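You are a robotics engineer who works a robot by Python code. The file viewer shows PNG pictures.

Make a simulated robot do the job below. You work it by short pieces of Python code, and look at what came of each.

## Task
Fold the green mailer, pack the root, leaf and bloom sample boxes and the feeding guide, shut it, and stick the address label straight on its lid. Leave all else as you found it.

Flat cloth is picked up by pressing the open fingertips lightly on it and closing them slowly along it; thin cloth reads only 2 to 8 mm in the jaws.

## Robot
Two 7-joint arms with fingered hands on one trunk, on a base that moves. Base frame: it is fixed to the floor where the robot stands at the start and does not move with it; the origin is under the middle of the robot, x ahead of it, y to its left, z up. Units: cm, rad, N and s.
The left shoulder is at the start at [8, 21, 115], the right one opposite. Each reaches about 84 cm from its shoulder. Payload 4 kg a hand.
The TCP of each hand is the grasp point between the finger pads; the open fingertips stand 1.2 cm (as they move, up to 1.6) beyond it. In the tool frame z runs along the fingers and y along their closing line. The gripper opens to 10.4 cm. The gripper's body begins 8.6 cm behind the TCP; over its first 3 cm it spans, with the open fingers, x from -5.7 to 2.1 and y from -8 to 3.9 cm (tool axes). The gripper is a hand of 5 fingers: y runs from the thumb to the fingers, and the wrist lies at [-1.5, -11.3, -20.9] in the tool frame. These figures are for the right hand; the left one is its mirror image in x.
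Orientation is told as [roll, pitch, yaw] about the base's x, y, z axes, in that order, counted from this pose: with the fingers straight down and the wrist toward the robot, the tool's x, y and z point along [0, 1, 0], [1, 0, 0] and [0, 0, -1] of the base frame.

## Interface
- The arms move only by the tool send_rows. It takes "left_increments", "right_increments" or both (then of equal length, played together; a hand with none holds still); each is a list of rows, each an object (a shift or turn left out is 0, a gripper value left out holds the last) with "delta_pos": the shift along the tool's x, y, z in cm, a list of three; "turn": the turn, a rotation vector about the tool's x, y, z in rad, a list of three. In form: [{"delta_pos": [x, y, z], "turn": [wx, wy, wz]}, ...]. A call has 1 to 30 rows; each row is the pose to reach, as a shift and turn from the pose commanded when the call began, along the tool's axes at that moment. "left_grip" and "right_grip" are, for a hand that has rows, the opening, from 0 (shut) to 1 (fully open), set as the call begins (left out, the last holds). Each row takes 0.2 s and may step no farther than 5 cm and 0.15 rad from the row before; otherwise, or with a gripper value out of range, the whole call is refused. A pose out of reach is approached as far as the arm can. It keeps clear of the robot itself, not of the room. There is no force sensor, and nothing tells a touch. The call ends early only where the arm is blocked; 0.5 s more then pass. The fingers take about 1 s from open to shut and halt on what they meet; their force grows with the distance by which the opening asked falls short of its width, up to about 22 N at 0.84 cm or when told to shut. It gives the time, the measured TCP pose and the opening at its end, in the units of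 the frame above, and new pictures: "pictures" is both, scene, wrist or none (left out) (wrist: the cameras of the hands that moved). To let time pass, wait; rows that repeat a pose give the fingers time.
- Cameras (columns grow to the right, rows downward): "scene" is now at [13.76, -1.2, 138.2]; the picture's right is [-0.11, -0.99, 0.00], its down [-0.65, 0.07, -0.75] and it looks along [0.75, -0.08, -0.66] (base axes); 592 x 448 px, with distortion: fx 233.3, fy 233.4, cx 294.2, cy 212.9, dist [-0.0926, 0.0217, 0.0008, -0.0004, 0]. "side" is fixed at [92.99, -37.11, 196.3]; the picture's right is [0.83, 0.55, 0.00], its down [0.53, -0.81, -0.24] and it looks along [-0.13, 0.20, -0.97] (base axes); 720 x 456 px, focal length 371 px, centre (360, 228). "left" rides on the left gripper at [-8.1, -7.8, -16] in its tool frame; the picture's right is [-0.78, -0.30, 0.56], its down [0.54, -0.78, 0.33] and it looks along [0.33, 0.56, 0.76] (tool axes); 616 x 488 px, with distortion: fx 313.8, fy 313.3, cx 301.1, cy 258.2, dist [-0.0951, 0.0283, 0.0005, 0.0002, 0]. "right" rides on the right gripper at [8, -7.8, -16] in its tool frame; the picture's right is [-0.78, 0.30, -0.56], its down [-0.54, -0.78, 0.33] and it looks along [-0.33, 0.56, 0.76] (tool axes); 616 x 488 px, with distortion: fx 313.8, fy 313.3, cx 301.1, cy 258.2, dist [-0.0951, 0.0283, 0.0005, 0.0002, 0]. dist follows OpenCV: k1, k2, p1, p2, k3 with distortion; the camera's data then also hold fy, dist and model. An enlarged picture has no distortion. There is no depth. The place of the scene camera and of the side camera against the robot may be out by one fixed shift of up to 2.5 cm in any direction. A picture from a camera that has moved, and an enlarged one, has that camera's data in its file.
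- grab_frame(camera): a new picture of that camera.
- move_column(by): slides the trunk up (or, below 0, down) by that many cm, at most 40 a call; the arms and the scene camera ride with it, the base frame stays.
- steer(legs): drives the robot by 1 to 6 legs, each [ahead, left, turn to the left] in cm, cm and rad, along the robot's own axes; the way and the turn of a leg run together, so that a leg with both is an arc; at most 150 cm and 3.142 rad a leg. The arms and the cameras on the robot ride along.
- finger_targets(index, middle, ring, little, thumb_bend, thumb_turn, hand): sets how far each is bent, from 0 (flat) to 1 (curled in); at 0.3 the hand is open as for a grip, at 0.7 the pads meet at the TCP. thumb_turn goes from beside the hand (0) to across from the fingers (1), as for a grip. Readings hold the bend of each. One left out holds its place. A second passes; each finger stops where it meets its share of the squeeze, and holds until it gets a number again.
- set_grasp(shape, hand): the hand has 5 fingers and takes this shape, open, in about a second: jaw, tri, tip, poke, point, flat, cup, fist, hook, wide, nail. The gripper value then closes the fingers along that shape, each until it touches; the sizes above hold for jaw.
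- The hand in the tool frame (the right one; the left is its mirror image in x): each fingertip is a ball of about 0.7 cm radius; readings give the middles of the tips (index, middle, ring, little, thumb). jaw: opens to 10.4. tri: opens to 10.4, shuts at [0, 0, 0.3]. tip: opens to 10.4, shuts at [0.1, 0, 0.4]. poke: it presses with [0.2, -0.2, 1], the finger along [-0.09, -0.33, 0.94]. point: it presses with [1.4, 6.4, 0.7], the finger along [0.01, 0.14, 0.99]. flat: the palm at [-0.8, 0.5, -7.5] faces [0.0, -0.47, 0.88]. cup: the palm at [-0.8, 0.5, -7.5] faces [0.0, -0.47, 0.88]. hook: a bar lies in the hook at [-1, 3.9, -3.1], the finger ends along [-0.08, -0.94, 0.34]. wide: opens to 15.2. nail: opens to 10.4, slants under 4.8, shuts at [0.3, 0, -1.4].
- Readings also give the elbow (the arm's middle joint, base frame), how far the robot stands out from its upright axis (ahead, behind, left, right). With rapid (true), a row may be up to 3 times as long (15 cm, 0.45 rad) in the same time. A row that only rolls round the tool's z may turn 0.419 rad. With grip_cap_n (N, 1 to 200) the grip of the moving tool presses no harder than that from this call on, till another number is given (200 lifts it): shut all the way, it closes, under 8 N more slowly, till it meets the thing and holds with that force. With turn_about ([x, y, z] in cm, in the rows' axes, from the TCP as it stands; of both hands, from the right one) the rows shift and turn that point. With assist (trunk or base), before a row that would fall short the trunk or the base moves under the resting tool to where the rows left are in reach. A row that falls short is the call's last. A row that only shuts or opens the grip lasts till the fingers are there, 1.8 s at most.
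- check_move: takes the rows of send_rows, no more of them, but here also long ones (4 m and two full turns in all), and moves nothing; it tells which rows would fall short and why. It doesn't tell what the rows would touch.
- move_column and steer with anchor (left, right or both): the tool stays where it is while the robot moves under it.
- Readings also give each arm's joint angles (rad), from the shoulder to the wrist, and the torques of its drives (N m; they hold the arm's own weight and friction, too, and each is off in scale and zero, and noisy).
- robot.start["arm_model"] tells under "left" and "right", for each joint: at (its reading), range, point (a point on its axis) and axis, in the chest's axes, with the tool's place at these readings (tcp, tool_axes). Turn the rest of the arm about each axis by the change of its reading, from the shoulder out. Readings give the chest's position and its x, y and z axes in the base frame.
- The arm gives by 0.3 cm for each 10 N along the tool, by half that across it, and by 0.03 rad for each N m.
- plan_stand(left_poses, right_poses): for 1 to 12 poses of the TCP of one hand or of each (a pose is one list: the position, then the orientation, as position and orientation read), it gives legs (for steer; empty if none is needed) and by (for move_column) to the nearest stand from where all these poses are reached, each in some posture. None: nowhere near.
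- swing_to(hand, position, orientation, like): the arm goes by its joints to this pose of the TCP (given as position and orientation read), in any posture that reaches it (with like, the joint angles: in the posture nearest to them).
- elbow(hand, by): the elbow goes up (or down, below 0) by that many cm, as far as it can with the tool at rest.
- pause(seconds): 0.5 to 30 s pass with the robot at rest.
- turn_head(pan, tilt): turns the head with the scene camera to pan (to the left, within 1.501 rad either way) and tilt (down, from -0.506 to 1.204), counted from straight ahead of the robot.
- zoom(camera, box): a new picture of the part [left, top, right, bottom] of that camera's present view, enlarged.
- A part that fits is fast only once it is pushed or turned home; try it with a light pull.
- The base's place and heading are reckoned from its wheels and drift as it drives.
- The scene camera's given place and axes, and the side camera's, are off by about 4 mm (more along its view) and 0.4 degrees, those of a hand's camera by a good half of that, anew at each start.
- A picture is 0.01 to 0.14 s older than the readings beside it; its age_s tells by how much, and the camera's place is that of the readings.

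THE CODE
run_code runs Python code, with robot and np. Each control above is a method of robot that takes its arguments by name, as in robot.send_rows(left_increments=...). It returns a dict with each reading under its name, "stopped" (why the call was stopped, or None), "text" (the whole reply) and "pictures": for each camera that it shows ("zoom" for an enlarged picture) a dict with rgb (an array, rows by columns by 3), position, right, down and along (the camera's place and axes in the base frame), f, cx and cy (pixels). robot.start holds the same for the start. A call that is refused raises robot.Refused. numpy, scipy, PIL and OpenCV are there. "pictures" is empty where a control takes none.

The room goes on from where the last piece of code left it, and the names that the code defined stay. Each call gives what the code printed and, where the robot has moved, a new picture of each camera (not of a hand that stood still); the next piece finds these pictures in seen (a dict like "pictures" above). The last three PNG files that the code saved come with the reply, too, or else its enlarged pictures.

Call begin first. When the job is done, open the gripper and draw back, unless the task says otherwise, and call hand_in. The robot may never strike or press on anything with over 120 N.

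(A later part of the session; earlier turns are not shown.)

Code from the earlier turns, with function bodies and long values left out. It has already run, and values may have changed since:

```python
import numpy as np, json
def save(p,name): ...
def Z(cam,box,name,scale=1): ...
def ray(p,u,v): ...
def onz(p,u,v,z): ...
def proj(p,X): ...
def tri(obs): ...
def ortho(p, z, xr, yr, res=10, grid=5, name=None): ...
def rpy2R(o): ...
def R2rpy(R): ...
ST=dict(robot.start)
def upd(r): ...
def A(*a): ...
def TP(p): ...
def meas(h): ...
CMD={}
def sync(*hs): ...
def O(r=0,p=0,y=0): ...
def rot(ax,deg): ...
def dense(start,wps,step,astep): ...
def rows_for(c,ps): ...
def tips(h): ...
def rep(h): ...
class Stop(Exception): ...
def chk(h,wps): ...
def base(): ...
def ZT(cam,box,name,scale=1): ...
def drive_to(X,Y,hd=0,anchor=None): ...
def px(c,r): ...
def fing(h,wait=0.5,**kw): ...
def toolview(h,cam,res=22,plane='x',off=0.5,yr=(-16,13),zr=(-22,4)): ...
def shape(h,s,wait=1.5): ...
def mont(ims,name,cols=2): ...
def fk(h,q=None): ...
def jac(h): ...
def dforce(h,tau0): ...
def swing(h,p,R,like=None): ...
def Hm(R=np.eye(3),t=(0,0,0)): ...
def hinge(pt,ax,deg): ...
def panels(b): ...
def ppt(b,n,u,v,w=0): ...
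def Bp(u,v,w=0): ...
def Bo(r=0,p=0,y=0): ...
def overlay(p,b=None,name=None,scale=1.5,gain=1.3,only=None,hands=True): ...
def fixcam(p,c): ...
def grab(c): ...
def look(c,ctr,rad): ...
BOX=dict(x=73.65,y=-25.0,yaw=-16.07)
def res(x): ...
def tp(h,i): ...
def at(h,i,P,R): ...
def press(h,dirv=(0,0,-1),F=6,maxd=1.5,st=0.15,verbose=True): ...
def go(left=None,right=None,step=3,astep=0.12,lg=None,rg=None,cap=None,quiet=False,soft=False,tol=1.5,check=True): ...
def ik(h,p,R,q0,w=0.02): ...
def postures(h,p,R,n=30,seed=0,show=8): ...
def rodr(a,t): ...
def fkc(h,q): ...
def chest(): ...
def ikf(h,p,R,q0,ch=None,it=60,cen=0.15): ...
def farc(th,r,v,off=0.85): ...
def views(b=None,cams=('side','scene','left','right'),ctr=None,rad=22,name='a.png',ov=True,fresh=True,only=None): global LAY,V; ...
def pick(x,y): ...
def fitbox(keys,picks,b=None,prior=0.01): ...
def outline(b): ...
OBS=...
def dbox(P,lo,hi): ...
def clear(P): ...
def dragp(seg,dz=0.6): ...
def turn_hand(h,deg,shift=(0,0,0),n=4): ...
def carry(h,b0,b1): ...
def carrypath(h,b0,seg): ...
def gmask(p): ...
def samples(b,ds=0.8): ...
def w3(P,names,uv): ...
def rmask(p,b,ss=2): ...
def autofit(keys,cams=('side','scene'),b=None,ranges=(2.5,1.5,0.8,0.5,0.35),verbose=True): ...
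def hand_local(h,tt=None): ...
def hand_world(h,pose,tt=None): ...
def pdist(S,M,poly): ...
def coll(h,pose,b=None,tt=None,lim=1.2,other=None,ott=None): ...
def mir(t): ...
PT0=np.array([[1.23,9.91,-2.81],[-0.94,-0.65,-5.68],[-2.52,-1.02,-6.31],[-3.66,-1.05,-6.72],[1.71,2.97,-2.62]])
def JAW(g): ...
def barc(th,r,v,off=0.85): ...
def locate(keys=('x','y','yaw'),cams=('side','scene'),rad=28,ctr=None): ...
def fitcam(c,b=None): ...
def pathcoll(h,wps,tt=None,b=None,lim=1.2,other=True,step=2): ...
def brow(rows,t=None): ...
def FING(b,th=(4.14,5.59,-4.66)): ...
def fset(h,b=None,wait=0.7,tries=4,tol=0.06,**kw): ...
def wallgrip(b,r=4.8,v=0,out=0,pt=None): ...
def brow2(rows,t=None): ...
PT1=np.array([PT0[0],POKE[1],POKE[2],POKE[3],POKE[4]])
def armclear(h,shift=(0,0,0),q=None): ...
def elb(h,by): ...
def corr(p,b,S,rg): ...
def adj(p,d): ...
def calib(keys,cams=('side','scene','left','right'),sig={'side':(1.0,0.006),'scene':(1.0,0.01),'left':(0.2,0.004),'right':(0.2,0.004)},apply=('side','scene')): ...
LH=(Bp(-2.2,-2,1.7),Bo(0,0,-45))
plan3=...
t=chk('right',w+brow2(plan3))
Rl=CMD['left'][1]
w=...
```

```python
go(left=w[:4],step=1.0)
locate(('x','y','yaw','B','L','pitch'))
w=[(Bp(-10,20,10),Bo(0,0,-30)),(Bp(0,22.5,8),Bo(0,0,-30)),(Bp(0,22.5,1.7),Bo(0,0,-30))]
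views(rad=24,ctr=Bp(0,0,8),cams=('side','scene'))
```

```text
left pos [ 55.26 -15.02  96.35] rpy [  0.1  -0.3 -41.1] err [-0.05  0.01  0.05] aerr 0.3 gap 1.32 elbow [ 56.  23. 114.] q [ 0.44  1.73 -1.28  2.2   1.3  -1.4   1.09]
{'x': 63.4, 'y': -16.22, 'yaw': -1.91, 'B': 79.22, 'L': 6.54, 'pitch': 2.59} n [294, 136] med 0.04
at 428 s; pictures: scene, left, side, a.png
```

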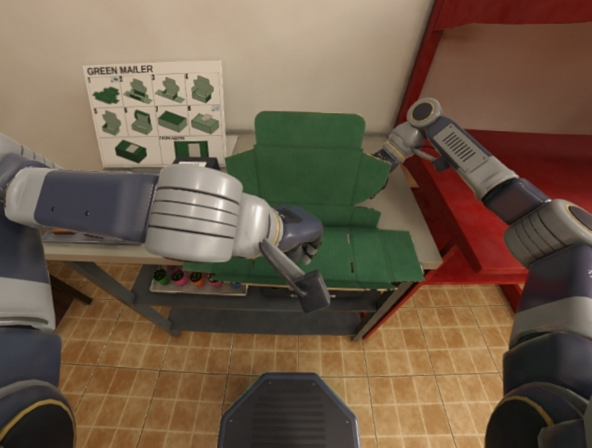

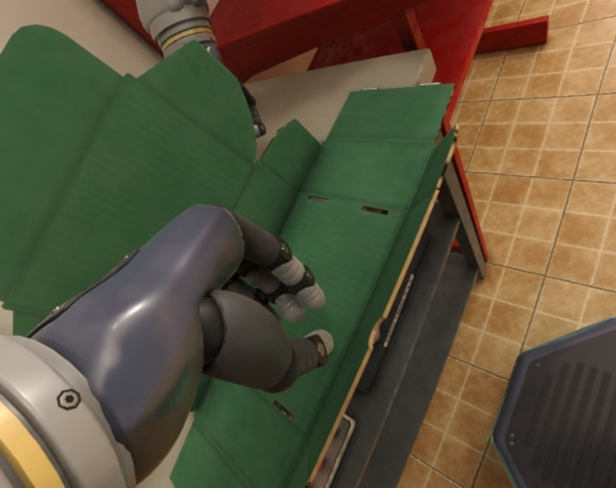

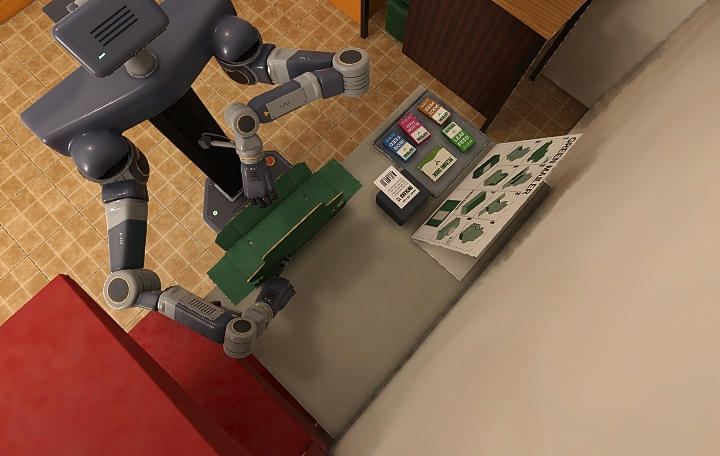

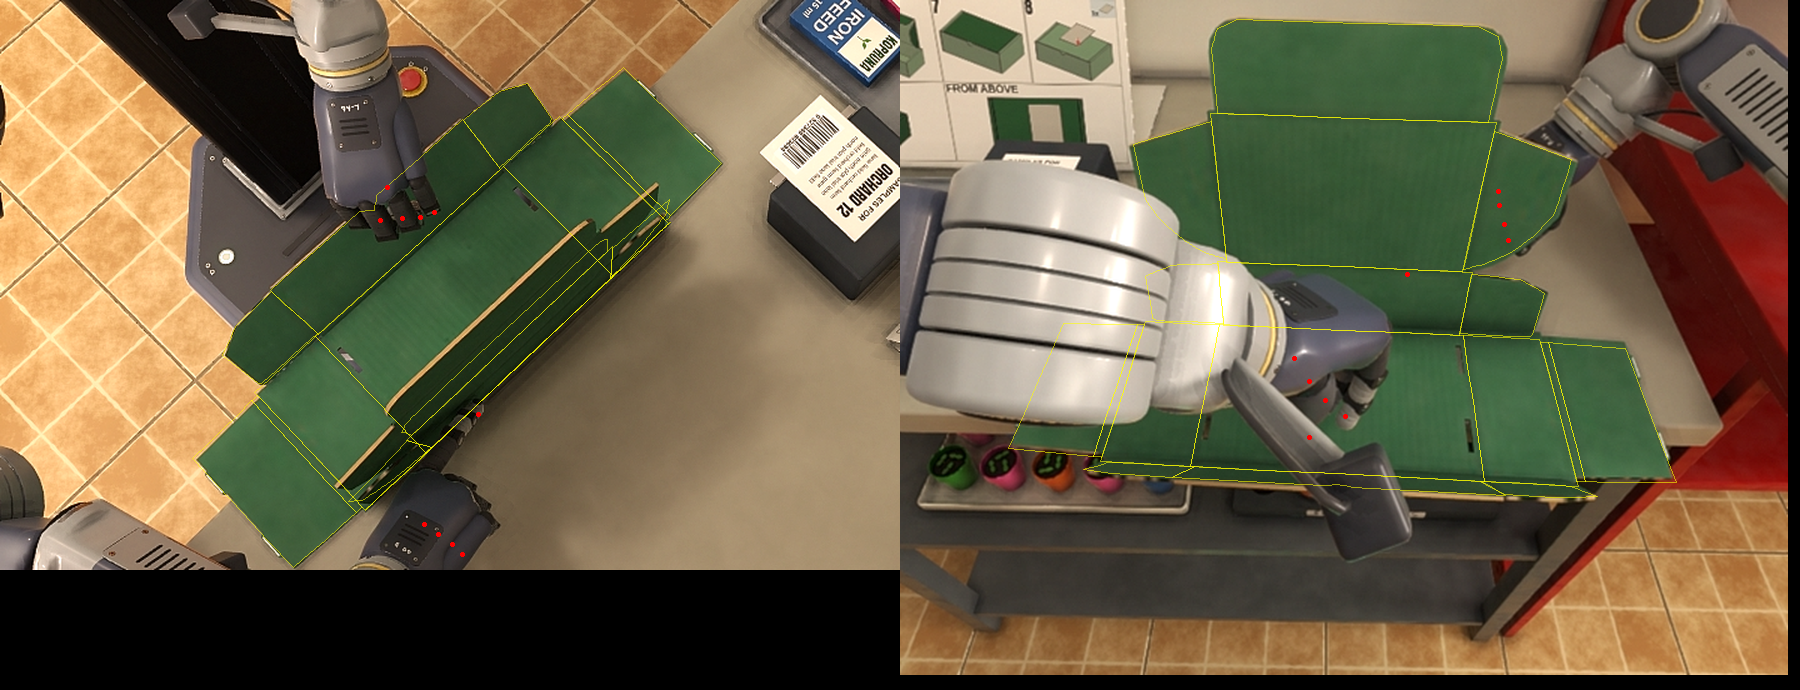

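```python
BOX['pitch']=0
go(left=(Bp(-14,8,13),Bo(0,-8,-45)))
shape('left','poke',2.5); fset('left',index=0.0)
locate(('x','y','yaw','B','L'),cams=('side','scene','right'))
BT=dict(BOX,x=66.3,L=0); Bsave=dict(BOX); BOX.update(BT)
def frow(rows): return [at('left',mir(PT0)[0],farc(th,r_,v),Bo(rl,pt,yw)) for th,r_,v,rl,pt,yw in rows]
for yw in(-30,-45,-60):
  planF=[(25,5.2,-5,0,-25,yw),(55,5.2,-5,0,-25,yw),(75,5.2,-5,0,-22,yw),(95,5.2,-5,0,-18,yw),(120,5.2,-5,0,-12,yw),(143,5.2,-5,0,-10,yw)]
  q1=np.array(ST['left_joint angles'])
  for row,ps in zip(planF,frow(planF)):
    q1,e,m,el=ikf('left',*ps,q1); b=dict(BOX,F=max(55,row[0]),B=min(142,max(85,row[0])))
    print(yw,row[0],'e%.1f m%.2f'%(e,m),el.round(0),coll('left',ps,b,mir(PT1)))
BOX.update(Bsave)
```

```text
left pos [49.7  -8.09 99.05] rpy [  0.1  -8.  -46.8] err [ 0.02 -0.33 -0.25] aerr 0.2 gap 1.32 elbow [ 49.  32. 110.] q [ 0.85  1.61 -0.95  2.53  1.49 -1.39  0.92]
left bend [0.51, 0.93, 0.95, 0.96, 1.0, 1.0] tips [[-0.58, 2.43, 0.78], [0.85, -0.29, -4.73], [2.48, -0.72, -5.6], [3.7, -0.8, -6.12], [-0.57, -0.32, -4.1]]
{'x': 63.48, 'y': -16.19, 'yaw': -2.02, 'B': 82.81, 'L': 1.48} n [206, 151, 143] med 0.05
-30 25 e0.0 m0.14 [50. 20. 92.] 
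-30 55 e0.0 m0.17 [48. 21. 91.] F-indexT 0.0; F-index2 0.3
-30 75 e0.0 m0.14 [45. 22. 89.] F-indexT 0.0; F-index2 0.5
-30 95 e0.0 m0.14 [41. 20. 85.] F-indexT 0.0; F-index2 0.7
-30 120 e0.0 m0.19 [37. 14. 82.] F-indexT 0.0; F-index2 0.9
-30 143 e0.0 m0.25 [36. 12. 81.] F-indexT 0.0; F-index2 0.9
-45 25 e0.0 m0.07 [47. 29. 98.] 
-45 55 e0.0 m0.14 [45. 30. 98.] F-indexT 0.0; F-index2 0.2
-45 75 e0.0 m0.12 [44. 30. 96.] F-indexT 0.0; F-index2 0.4
-45 95 e0.0 m0.14 [44. 29. 94.] F-indexT 0.0; F-index2 0.6
-45 120 e0.0 m0.22 [46. 27. 95.] F-indexT 0.0; F-index2 0.8
-45 143 e0.0 m0.29 [47. 27. 95.] F-indexT 0.0; F-index2 0.9; L-palm 0.4; T-wrist -0.1
-60 25 e0.0 m0.26 [38. 34. 98.] F-palm 1.1
-60 55 e0.0 m0.24 [39. 34. 99.] F-indexT 0.0; F-palm -1.3
-60 75 e0.0 m0.25 [40. 33. 97.] F-indexT 0.0; F-little1 -0.8
-60 95 e0.0 m0.28 [40. 31. 94.] F-indexT 0.0; F-little1 -0.8
-60 120 e0.0 m0.36 [43. 29. 94.] F-indexT 0.0; F-little1 -0.5
-60 143 e0.0 m0.43 [44. 28. 94.] base-middle2 0.9; F-indexT 0.0; F-ring1 -0.3; L-palm -1.3; T-wrist -0.4; Dl-wrist -1.0
at 436 s; pictures: scene, left, side, 645_zoom.png, 647_zoom.png
```

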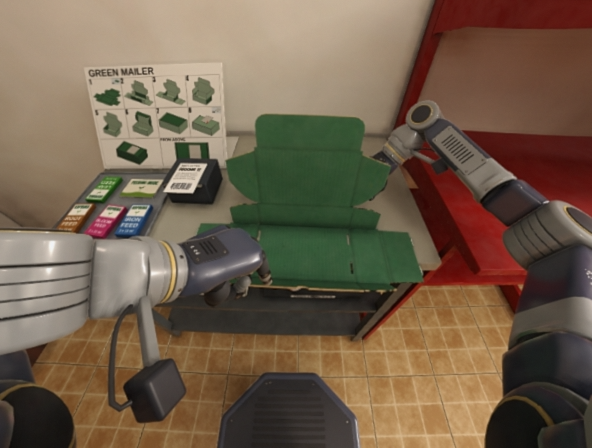

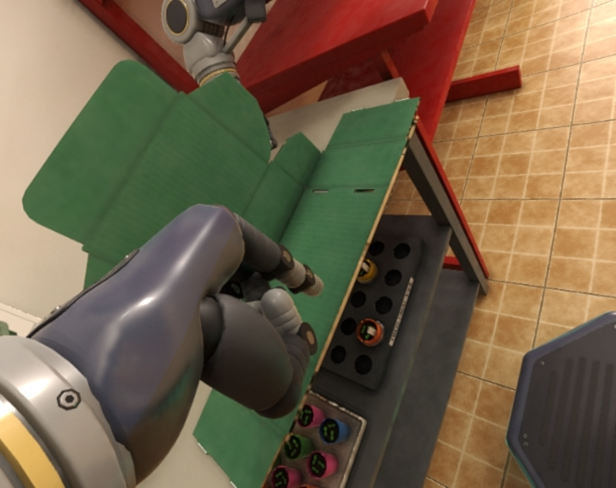

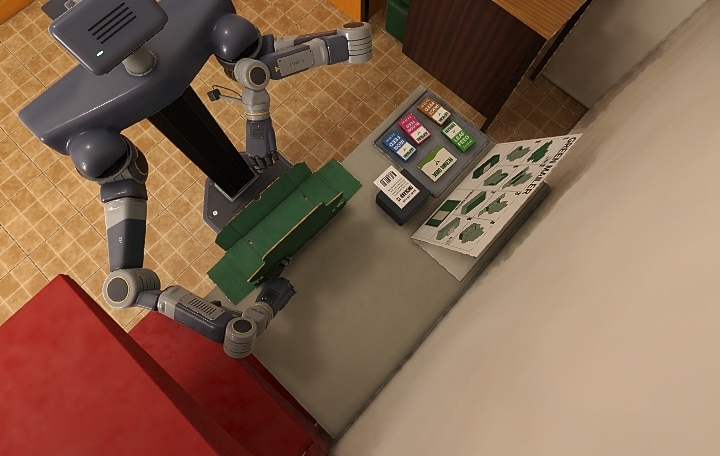

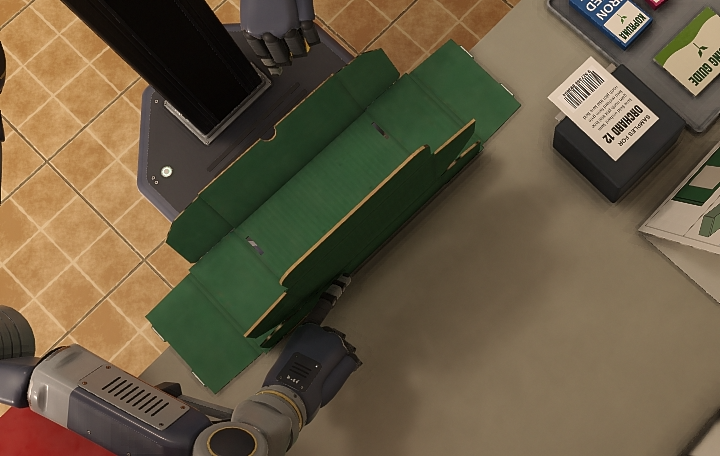

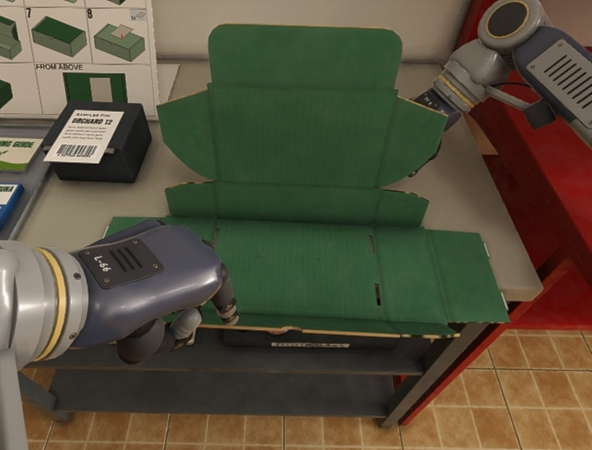

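```python
def fset(h,b=None,tol=0.07,**kw):
    if b is not None:
        for k in('index','middle','ring','little'): kw.setdefault(k,b)
    keys=['index','middle','ring','little','thumb_bend','thumb_turn']
    for rep_ in range(3):
        fing(h,wait=0.5,**kw)
        for i in range(4):
            old=np.array(ST[h+'_fingertips']); upd(robot.pause(seconds=0.5))
            if np.abs(np.array(ST[h+'_fingertips'])-old).max()<0.12: break
        if all(abs(ST[h+'_bend'][keys.index(k)]-v)<tol for k,v in kw.items() if not k.startswith('thumb')): break
    print(h,'bend',ST[h+'_bend'],'tips',ST[h+'_fingertips'])
fset('left',index=0.0)
BOX.update(BT)
planF=[(25,5.2,-5,0,-25,-32),(55,5.2,-5,0,-25,-32),(95,5.2,-5,0,-18,-32),(143,5.2,-5,0,-14,-32)]
planB=[(80,5.6,-6,0,-12,102),(108,5.6,-5.5,0,-2,104),(142,5.5,-5.5,0,14,100)]
for ch in[(A(22,-13.5,109),0),(A(19,-13.5,109),15),(A(19,-13.5,109),25),(A(16,-16,109),25),(A(19,-13.5,115),20)]:
    s=str(ch)
    q1=np.array(ST['left_joint angles'])
    for ps in frow(planF): q1,e,m,el=ikf('left',*ps,q1,ch); s+=' L%.1f/%.2f/%.1f'%(e,m,q1[3])
    q1=np.array(ST['right_joint angles'])
    for ps in brow2(planB): q1,e,m,el=ikf('right',*ps,q1,ch); s+=' R%.1f/%.2f/%.1f'%(e,m,q1[3])
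    print(s,el.round(0))
BOX.update(Bsave)
```

```text
left bend [0.0, 0.93, 0.95, 0.96, 1.0, 1.0] tips [[-1.18, 9.88, -2.7], [0.85, -0.29, -4.73], [2.48, -0.72, -5.6], [3.7, -0.8, -6.12], [-0.57, -0.32, -4.1]]
(array([ 22. , -13.5, 109. ]), 0) L0.0/0.15/2.4 L0.0/0.12/2.4 L0.0/0.10/2.5 L0.0/0.22/2.3 R0.0/0.37/0.8 R0.0/0.41/1.0 R0.0/0.46/1.3 [ 51. -56. 108.]
(array([ 19. , -13.5, 109. ]), 15) L0.0/0.31/2.3 L0.0/0.29/2.3 L0.0/0.34/2.2 L0.0/0.49/2.1 R0.0/0.36/0.9 R0.0/0.40/1.1 R0.0/0.45/1.4 [ 51. -55. 108.]
(array([ 19. , -13.5, 109. ]), 25) L0.0/0.39/2.2 L0.0/0.38/2.2 L0.0/0.45/2.1 L0.0/0.61/2.0 R0.0/0.35/1.0 R0.0/0.39/1.2 R0.0/0.43/1.5 [ 51. -55. 108.]
(array([ 16., -16., 109.]), 25) L0.0/0.43/2.1 L0.0/0.43/2.1 L0.0/0.51/2.1 L0.0/0.68/1.9 R0.0/0.35/0.9 R0.0/0.39/1.1 R0.0/0.44/1.4 [ 51. -55. 108.]
(array([ 19. , -13.5, 115. ]), 20) L0.0/0.34/2.1 L0.0/0.46/2.1 L0.0/0.48/2.1 L0.0/0.62/1.9 R0.0/0.41/0.9 R0.0/0.47/1.1 R0.0/0.54/1.5 [ 50. -55. 111.]
at 440 s; pictures: scene, left, side
```

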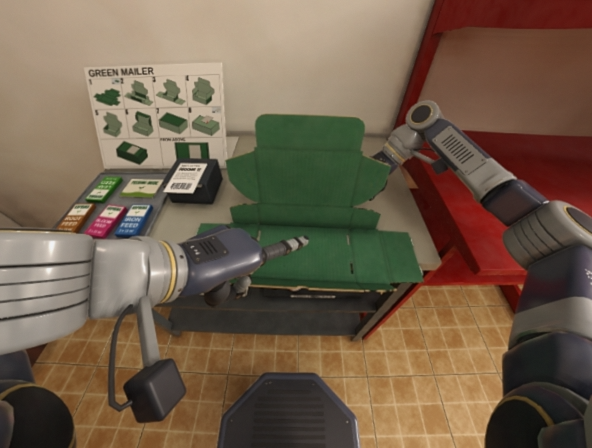

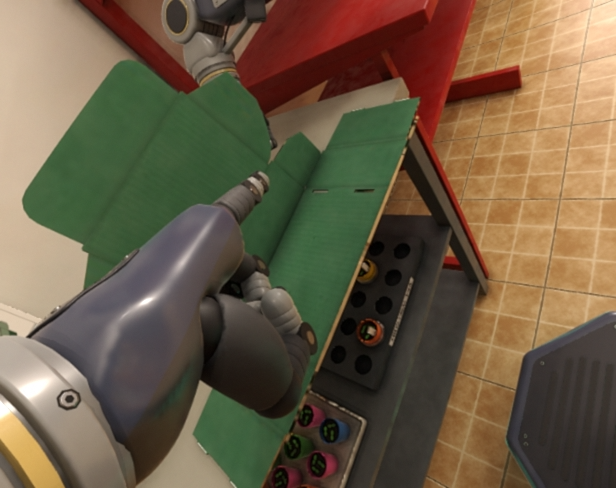

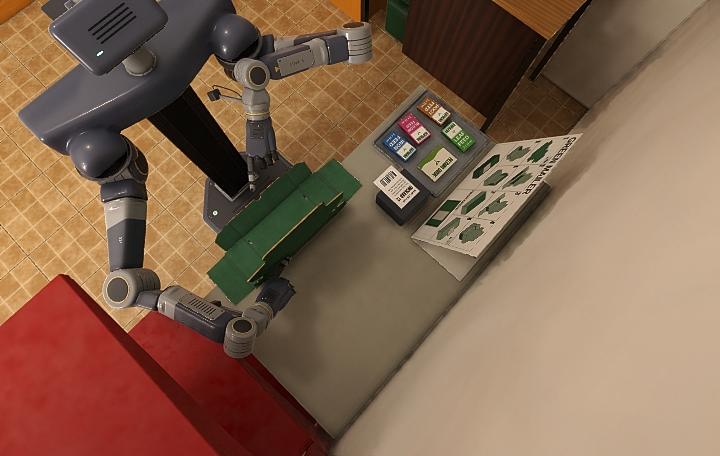

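```python
BOX.update(BT); w=brow2([(80,5.6,-5.5,0,-10,102)]); BOX.update(Bsave)
go(right=w,step=1)
drive_to(17,-15,22,anchor='both'); rep('left'); rep('right'); print(armclear('right'),armclear('left'))
r=upd(robot.turn_head(pan=-0.38,tilt=0.8))
views(rad=24,ctr=Bp(0,0,8))
calib(['x','y','yaw','B','F'],sig={'side':(0.6,0.002),'scene':(0.5,0.006),'left':(0.15,0.004),'right':(0.15,0.004)})
views(fresh=False)
```

```text
right pos [ 78.1  -30.93  87.21] rpy [ -0.  -10.1 100.2] err [ 0.07 -0.01  0.03] aerr 0.2 gap 8.57 elbow [ 53. -53. 104.] q [ 0.61  1.36 -1.29  0.84  2.05 -1.6  -1.52]
None (array([ 16.81, -14.7 ]), np.float64(22.40264978961519))
left pos [49.4  -7.78 99.12] rpy [  0.1  -7.9 -46.2] err [0. 0. 0.] aerr 0.0 gap 8.75 elbow [ 34.  32. 110.] q [ 0.47  1.6  -1.2   2.11  1.42 -1.17  0.5 ]
right pos [ 78.14 -30.34  87.23] rpy [  0.2 -10.3 100.5] err [0. 0. 0.] aerr 0.0 gap 8.57 elbow [ 53. -52. 103.] q [ 1.1   1.35 -1.29  0.93  2.05 -1.64 -1.51]
{} {}
{'x': 64.17, 'y': -15.83, 'yaw': -1.79, 'B': 84.58, 'F': 54.5} [206, 168, 288, 128]
side [0.66 0.29 0.2 ] [ 0.04 -0.03  0.03]
scene [-0.13 -0.1  -0.12] [ 0.09 -0.19 -0.19]
left [-0.24 -0.02  0.26] [-0.02 -0.21 -0.22]
right [0.21 0.01 0.08] [ 0.16 -0.14 -0.22]
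at 448 s; pictures: scene, right, side, a.png
```

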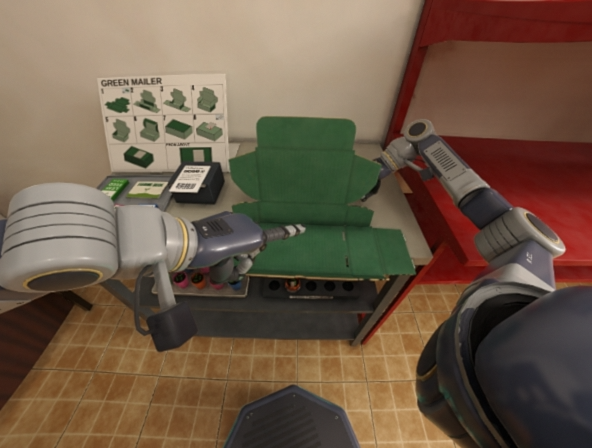

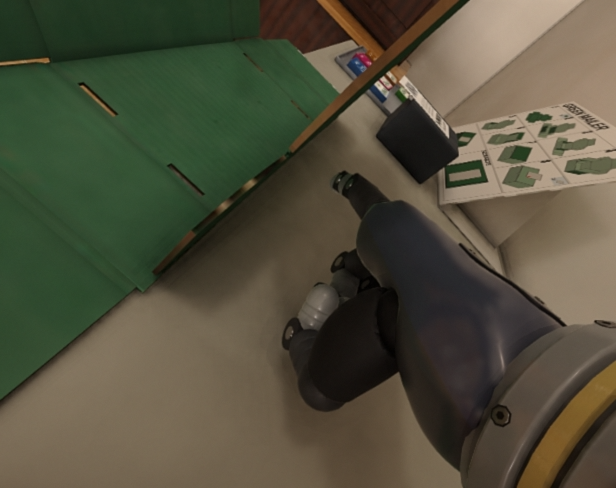

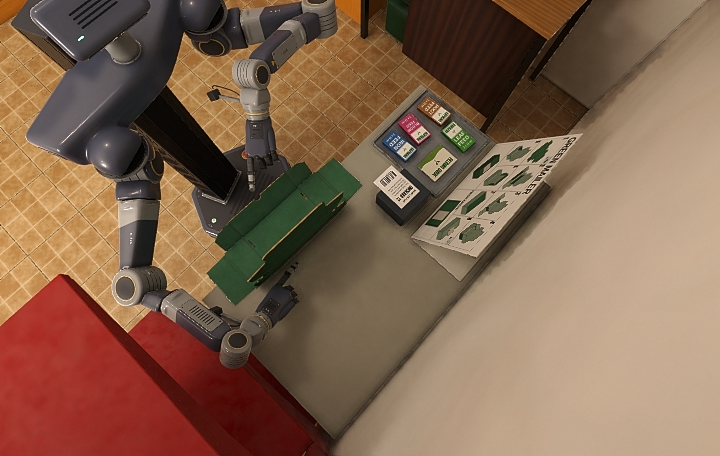

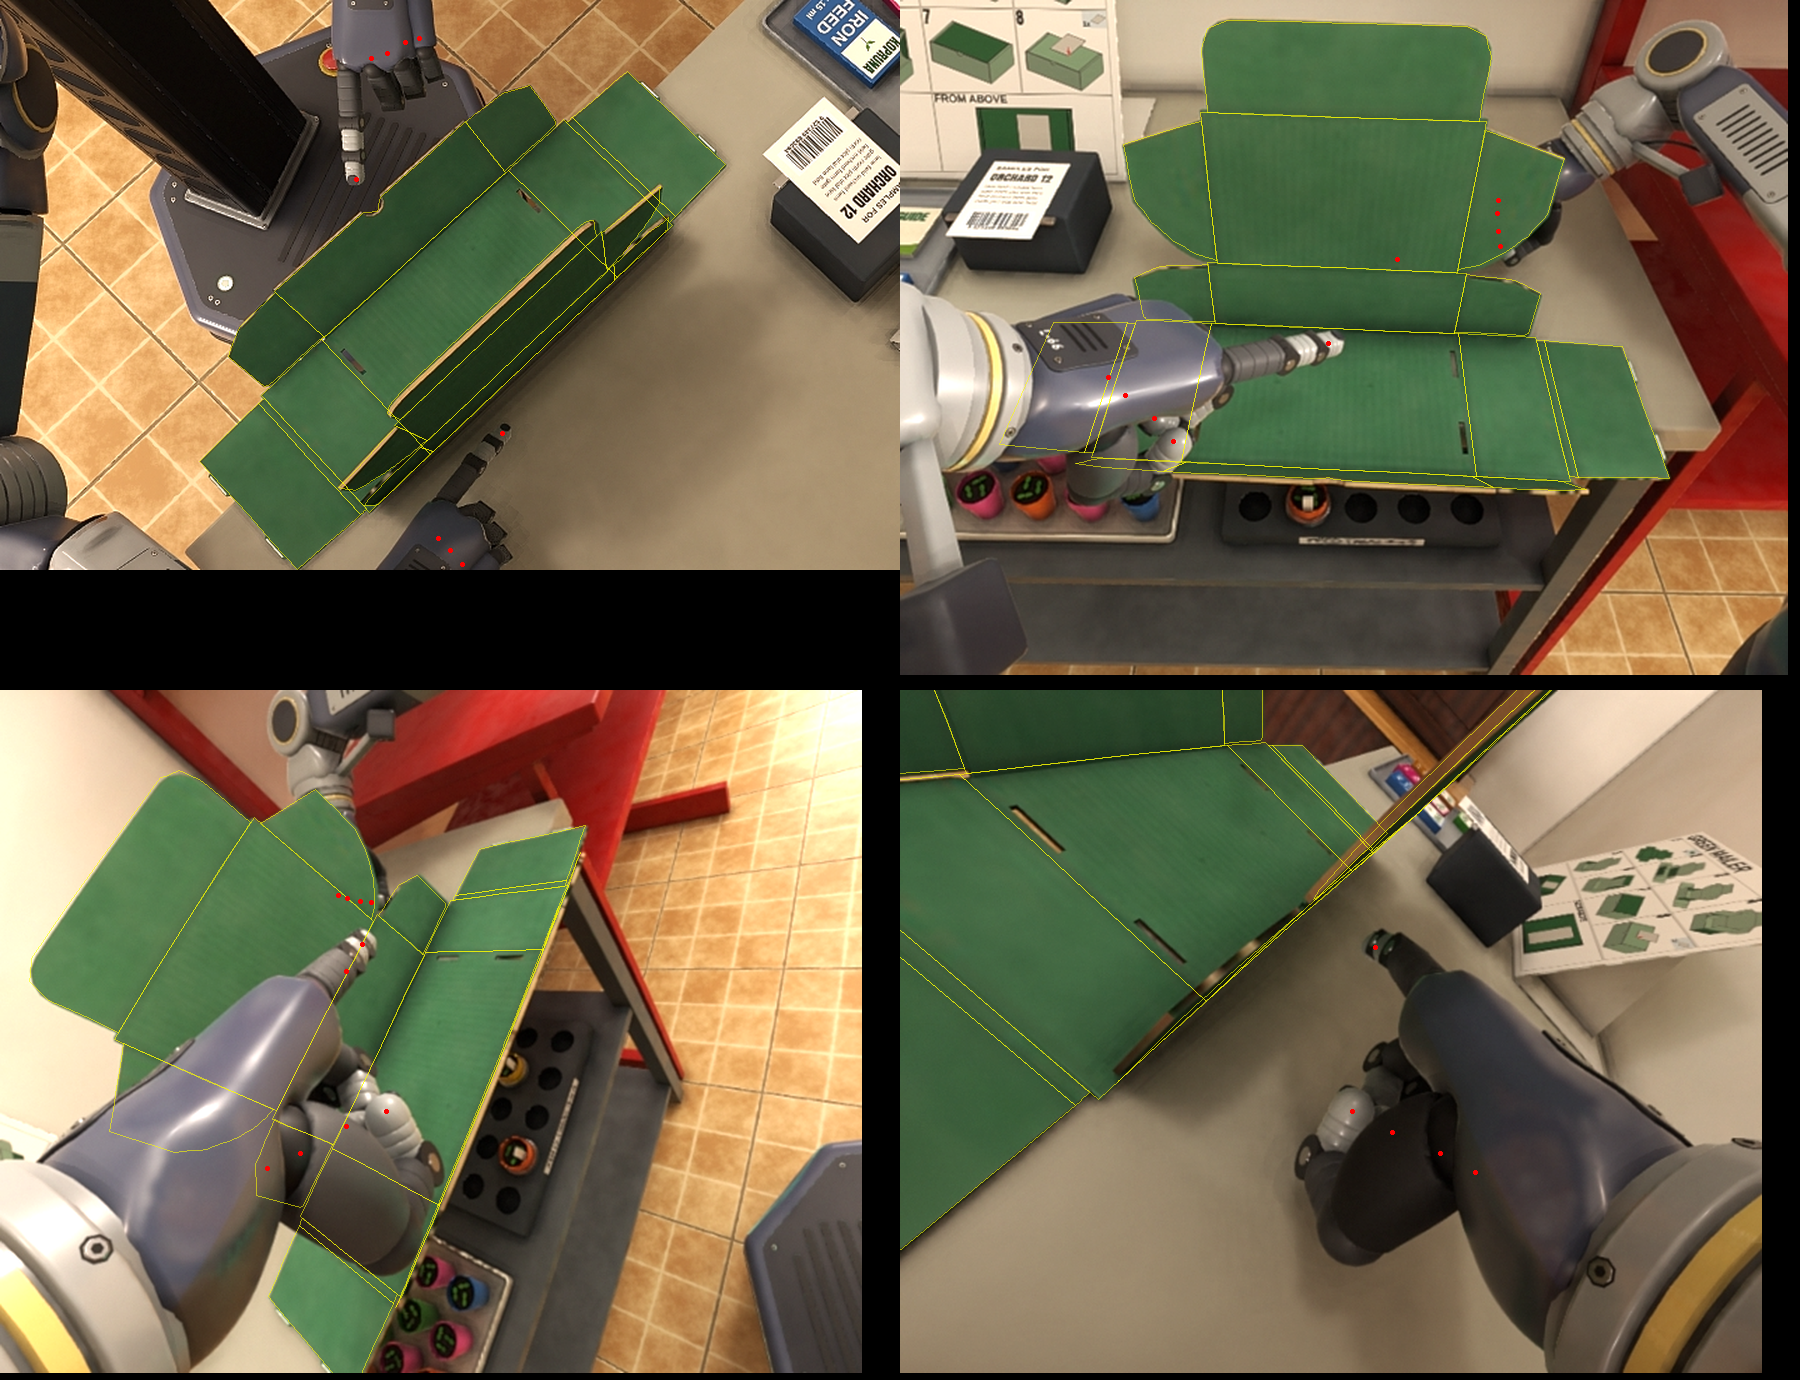

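```python
def tedge():
    p=grab('side'); a,b=onz(p,270,232,86.2),onz(p,422,85,86.2); e=a[0]+(b[0]-a[0])*(-15-a[1])/(b[1]-a[1])
    OBS['table']=((e,-48.2,82.5),(114,50,86.2)); return a,b
print(tedge())
BOX['L']=0
w0=frow([(25,5.8,-1,0,-25,-32)]); w1=frow([(45,5.2,-1,0,-25,-32)])
w=[at('left',0,Bp(-16,0,11),Bo(0,-20,-35)),at('left',0,Bp(-15,-1,4),Bo(0,-25,-32))]+w0+w1
pathcoll('left',w); go(left=w,step=2)
BOX['x']=66.9
go(right=brow2([(84,5.6,-4,0,-10,103)]),left=frow([(56,5.2,-1,0,-25,-32)]),step=0.6)
locate(('x','y','yaw','B','F'))
go(left=frow([(56,5.2,-2,0,-25,-32),(70,5.2,-3.5,0,-22,-32),(85,5.2,-4,0,-20,-32),(100,5.2,-4,0,-18,-32)]),right=brow2([(90,5.6,-4,0,-10,103),(100,5.6,-4,0,-6,103),(110,5.6,-4,0,-2,103)]),step=0.5)
BOX.update(F=100,B=110); locate(('x','y','yaw','B','F','pitch'))
views(rad=24,ctr=Bp(0,0,8))
```

```text
(array([ 61.39, -20.18,  86.2 ]), array([61.76, 50.16, 86.2 ]))
  12 [ 46.77 -11.11  82.64] F-indexT 0.9; F-index2 1.2
left hand would fall short: row 6, 7, 8 (row 6: the arm would meet the robot's body; short by 1.0 cm and 0.017 rad; another posture of the arm reaches the last pose; with assist the robot looks for a place from which the rows are in reach)
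left fingertips at the last pose, as now bent (base frame): [[49.2, -25.3, 89.2], [43.3, -16.8, 86.7], [43.9, -15.1, 87.3], [44.5, -14.0, 87.8], [42.5, -18.0, 86.2]]
Traceback (most recent call last):
  File "code59", line 8, in <module>
    pathcoll('left',w); go(left=w,step=2)
                        ~~^^^^^^^^^^^^^^^
  File "code17", line 14, in go
    if 'fall short' in t: print(t); raise Stop('would fall short')
                                    ^^^^^^^^^^^^^^^^^^^^^^^^^^^^^^
Stop: would fall short
at 448 s; pictures: scene, side
```

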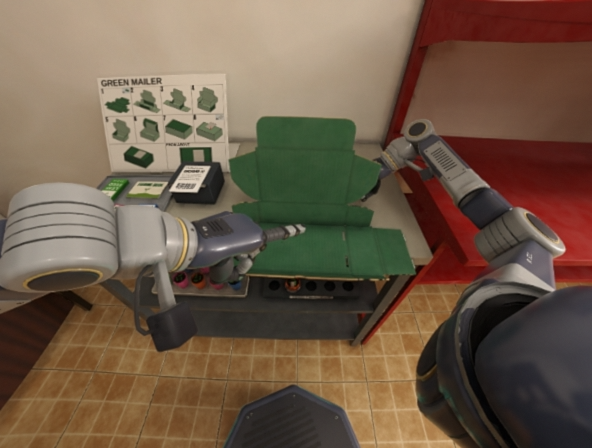

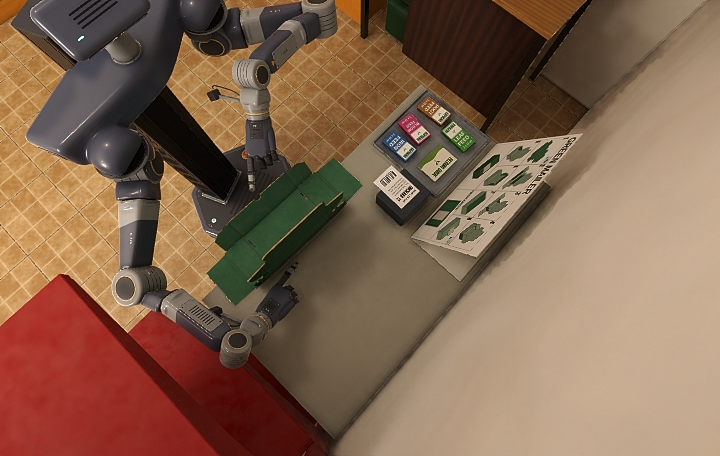

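```python
for yw,pt in((-45,-25),(-45,-15),(-38,-12),(-50,-20),(-32,-10)):
    w=[at('left',0,Bp(-14,0,10),Bo(0,pt,yw)),at('left',0,Bp(-13.5,-1,4),Bo(0,pt,yw))]+frow([(38,5.4,-1,0,pt,yw)])
    print(yw,pt,chk('left',dense(CMD['left'],w,2,0.12)).split('\n')[0][:150],'|',coll('left',frow([(55,5.2,-1,0,pt,yw)])[0]))
```

```text
-45 -25 every row is in reach | F-indexT 0.0; F-index2 0.2
-45 -15 every row is in reach | F-indexT 0.0; F-index2 0.0
-38 -12 every row is in reach | F-indexT 0.0; F-index2 0.1
-50 -20 every row is in reach | F-indexT 0.0; F-index2 0.1; EFl-little1 0.8
-32 -10 every row is in reach | F-indexT 0.0; F-index2 0.1
at 448 s; pictures: scene, side
```

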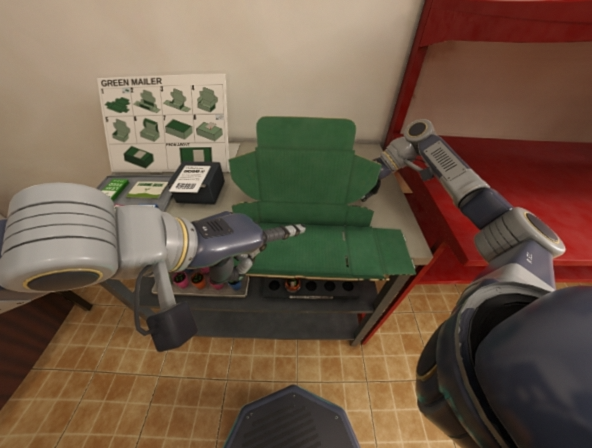

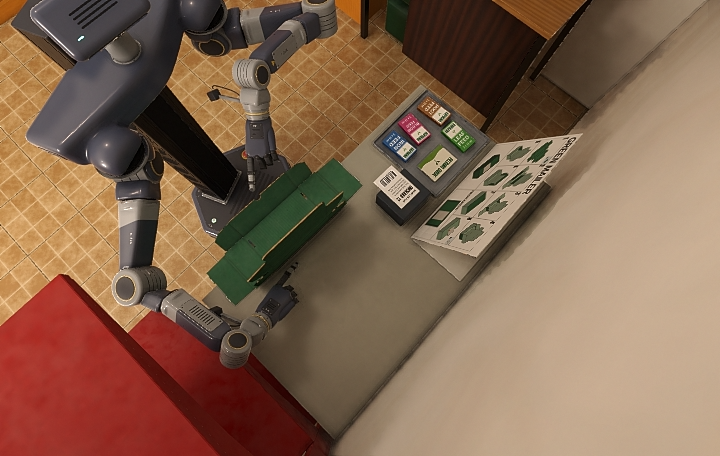

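```python
w=[at('left',0,Bp(-14,0,10),Bo(0,-20,-42)),at('left',0,Bp(-13.5,-1,4),Bo(0,-20,-42))]+frow([(42,5.3,-1,0,-20,-42)])
go(left=w,step=2)
BOX['x']=67.4
go(right=brow2([(84,5.6,-4,0,-10,103)]),step=1)
go(left=frow([(56,5.2,-1,0,-20,-40)]),step=0.5)
locate(('x','y','yaw','B','F'))
go(left=frow([(52,5.2,-3.5,0,-20,-38)]),right=brow2([(85,5.6,-4,0,-10,103)]),step=0.6)
go(left=frow([(70,5.2,-3.8,0,-20,-36),(85,5.2,-4,0,-19,-34),(100,5.2,-4,0,-18,-32)]),right=brow2([(90,5.6,-4,0,-10,103),(100,5.6,-4,0,-6,103),(112,5.6,-4,0,-2,103)]),step=0.5)
BOX.update(F=100,B=110); locate(('x','y','yaw','B','F','pitch'))
views(rad=24,ctr=Bp(0,0,8))
```

```text
left pos [47.36 -9.73 83.32] rpy [ -0.  -20.  -43.8] err [0.2  0.06 0.14] aerr 0.0 gap 8.75 elbow [26. 32. 95.] q [ 0.73  1.03 -1.91  2.25  0.43 -0.79  0.62]
right pos [ 79.05 -28.97  87.24] rpy [ -0.   -9.6 101.1] err [ 0.04 -0.01 -0.05] aerr 0.5 gap 8.57 elbow [ 54. -51. 103.] q [ 1.06  1.36 -1.28  0.9   2.04 -1.63 -1.51]
left pos [51.36 -9.98 84.24] rpy [  0.3 -20.  -42. ] err [0.31 0.03 0.13] aerr 0.3 gap 8.73 elbow [29. 31. 96.] q [ 0.61  1.07 -1.79  2.15  0.51 -0.8   0.64]
{'x': 67.35, 'y': -15.76, 'yaw': -0.6, 'B': 81.71, 'F': 59.6} n [182, 299] med 0.10
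left pos [ 50.49 -12.86  83.77] rpy [  0.  -20.1 -38.3] err [ 0.11  0.12 -0.07] aerr 0.3 gap 8.55 elbow [30. 28. 92.] q [ 0.49  0.94 -1.76  2.16  0.32 -0.97  0.74]
right pos [ 79.24 -28.63  87.26] rpy [  0.1  -9.7 102.4] err [ 0.1   0.01 -0.06] aerr 0.3 gap 8.57 elbow [ 55. -50. 103.] q [ 1.03  1.36 -1.28  0.87  2.04 -1.64 -1.53]
left pos [ 53.65 -13.94  85.72] rpy [  0.3 -18.1 -32.8] err [ 0.12  0.1  -0.11] aerr 0.3 gap 8.74 elbow [34. 25. 93.] q [ 0.28  0.99 -1.57  2.08  0.38 -1.14  0.82]
right pos [ 76.84 -29.16  88.66] rpy [  0.2  -2.1 102.1] err [ 0.23 -0.02  0.  ] aerr 0.4 gap 8.48 elbow [ 53. -52. 105.] q [ 1.11  1.42 -1.33  1.09  2.   -1.61 -1.39]
{'x': 69.34, 'y': -15.6, 'yaw': -0.16, 'B': 115.17, 'F': 79.19, 'pitch': -4.46} n [170, 62] med 0.04
at 464 s; pictures: scene, right, left, side, a.png
```

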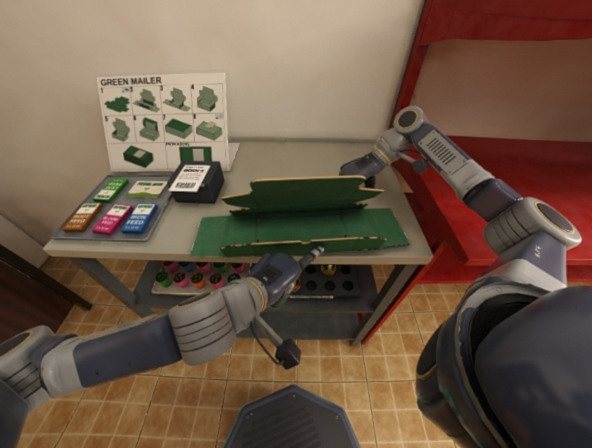

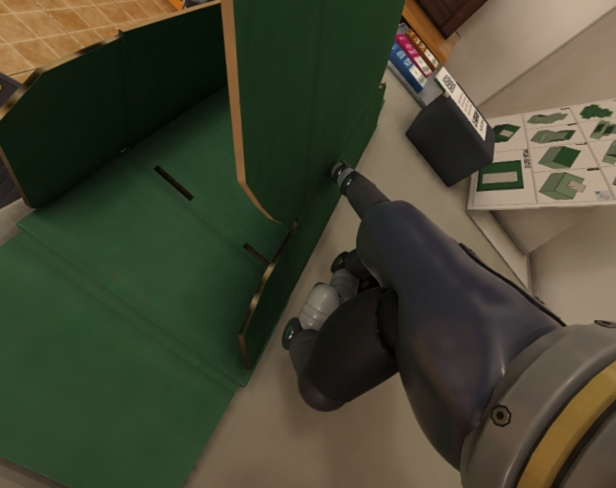

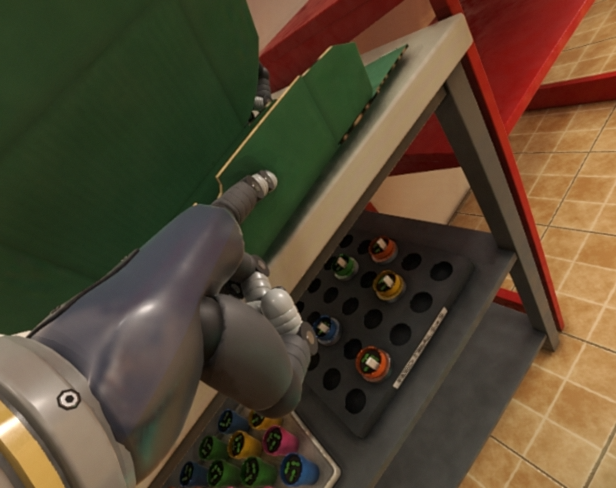

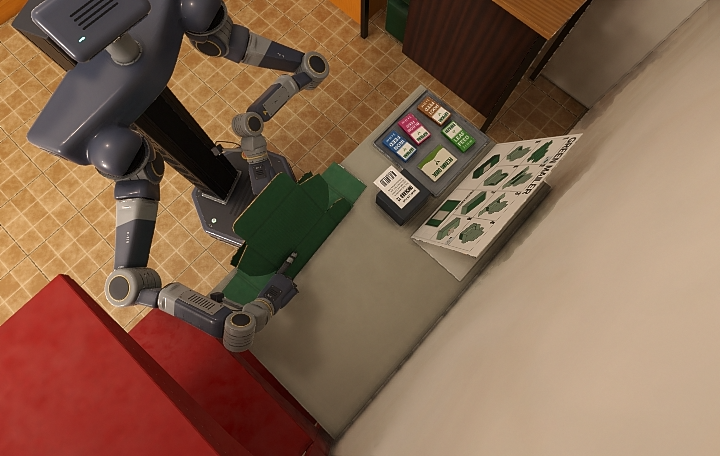

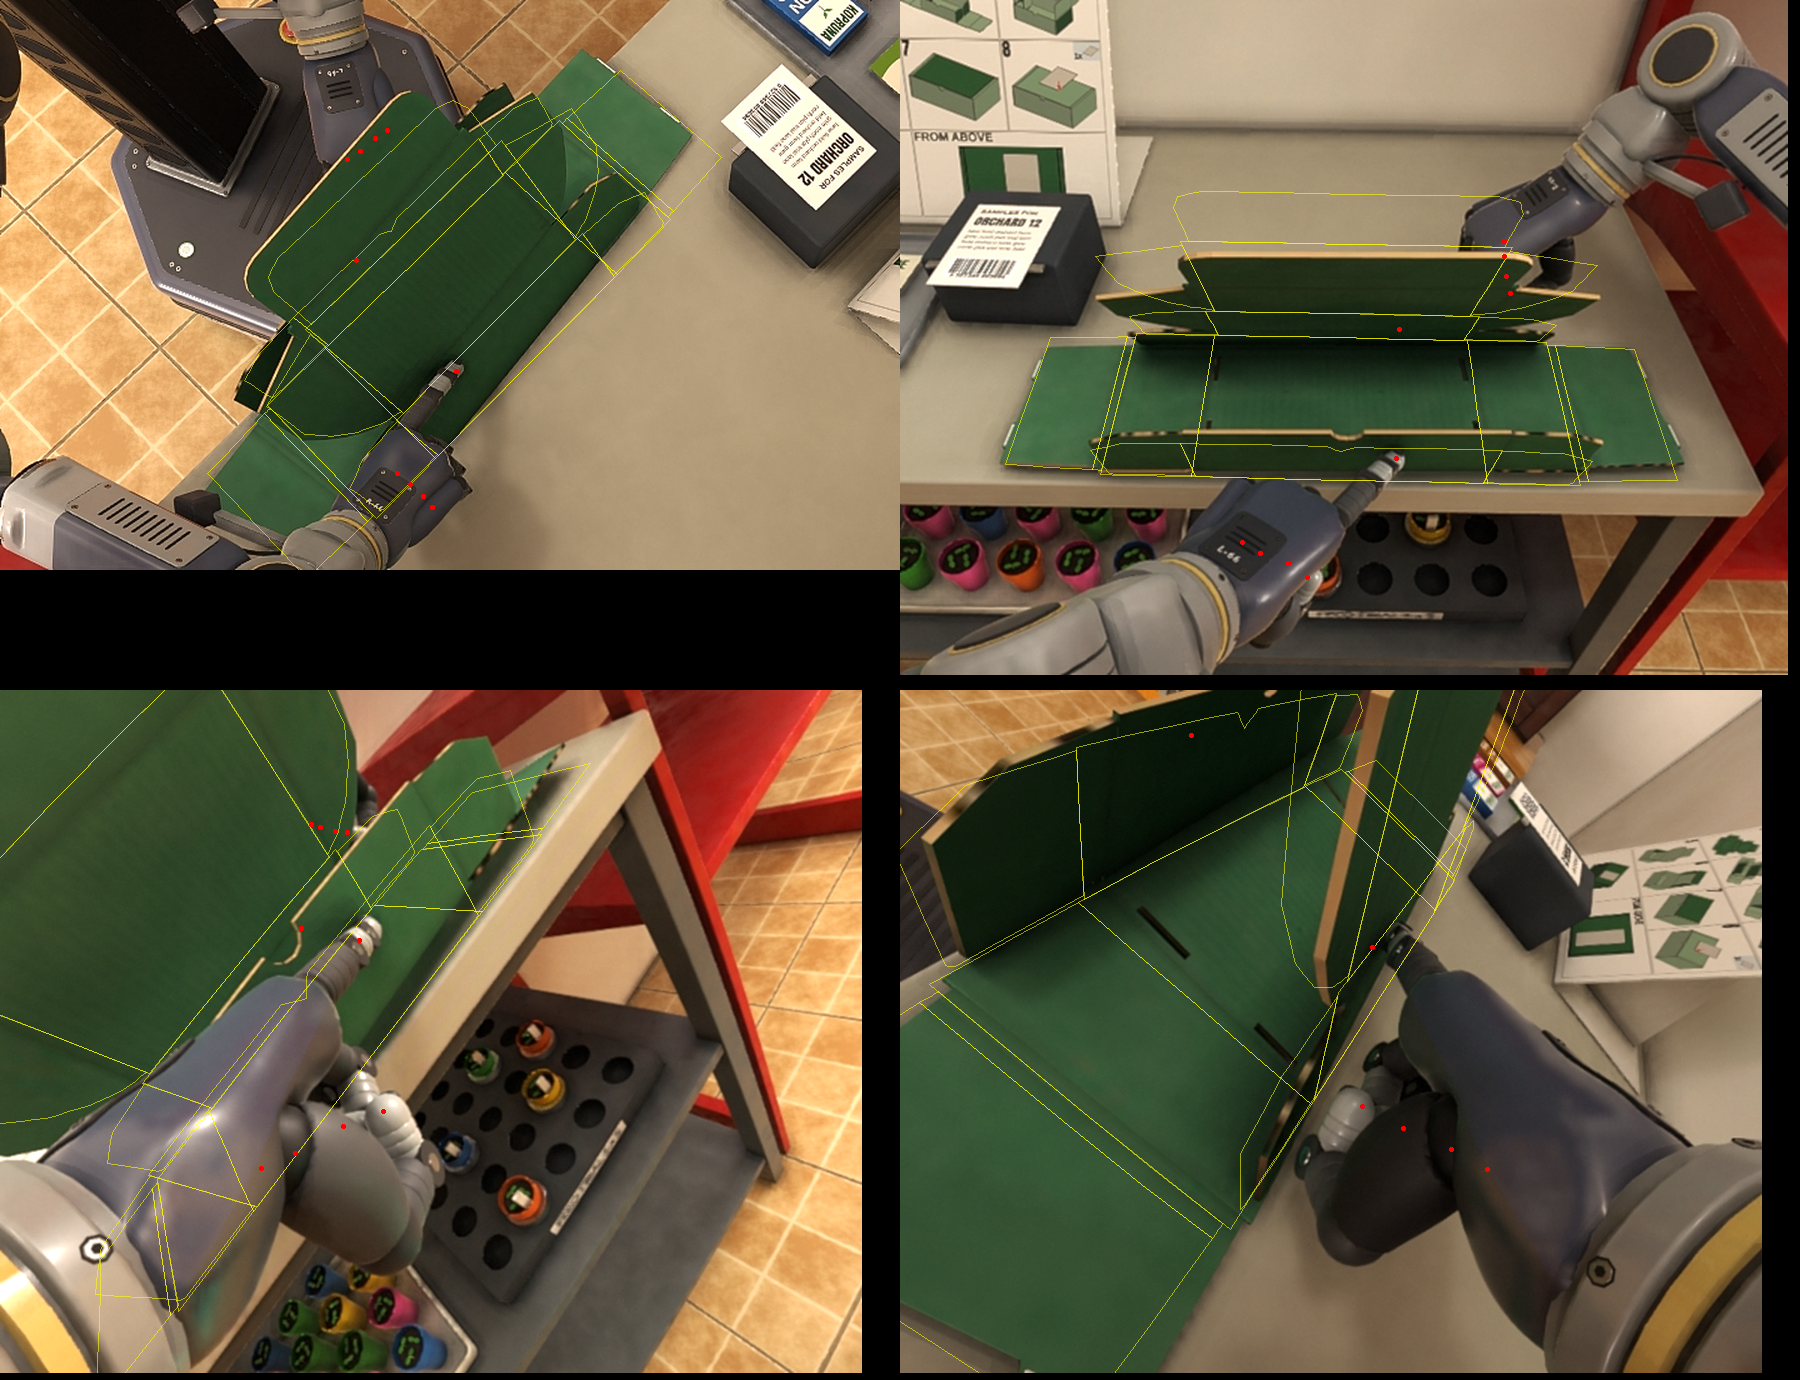

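```python
BOX.update(pitch=2,B=125,F=88,x=68.3)
fitbox(['x','y','yaw','z','pitch','B','L','F'],[((1097,296),'Dl',(25.6,16.45)),((1600,297),'Dr',(25.6,-16.45)),((1181,431),'F',(-14.2,11.1)),((1513,434),'F',(-14.2,-11.1)),((1005,465),'Il',(-6.6,26.2)),((1683,462),'Ir',(-6.6,-26.2)),((1043,346),'Il',(6.6,26.2)),((1637,349),'Ir',(6.6,-26.2)),((583,50),'Il',(-6.6,26.2)),((692,137),'Il',(6.6,26.2)),((538,94),'Dl',(25.6,16.45)),((257,410),'Dr',(25.6,-16.45)),((565,744),'Ir',(-6.6,-26.2)),((418,795),'F',(-14.2,-11.1)),((1069,735),'F',(-14.2,-11.1))])
P=panels(BOX)
for h,n in(('left','F'),('right','B')):
    M=P[n][0]; print(h,(tips(h)[0]-M[:3,3])@M[:3,:3],ST[h+'_fingertips'][0])
views(fresh=False)
```

```text
{'x': 68.46, 'y': -16.02, 'yaw': 3.36, 'z': 87.33, 'pitch': -0.2, 'B': 103.14, 'L': 36.57, 'F': 81.58} res [0.38 0.45 0.66 0.57 1.17 0.64 0.66 0.87 1.14 0.96 0.3  0.41 1.   0.38 0.52]
left [-11.55  -3.    -0.62] [-1.17, 9.79, -2.79]
right [11.61 -4.71  1.68] [1.54, 9.32, -2.15]
at 464 s; pictures: a.png
```

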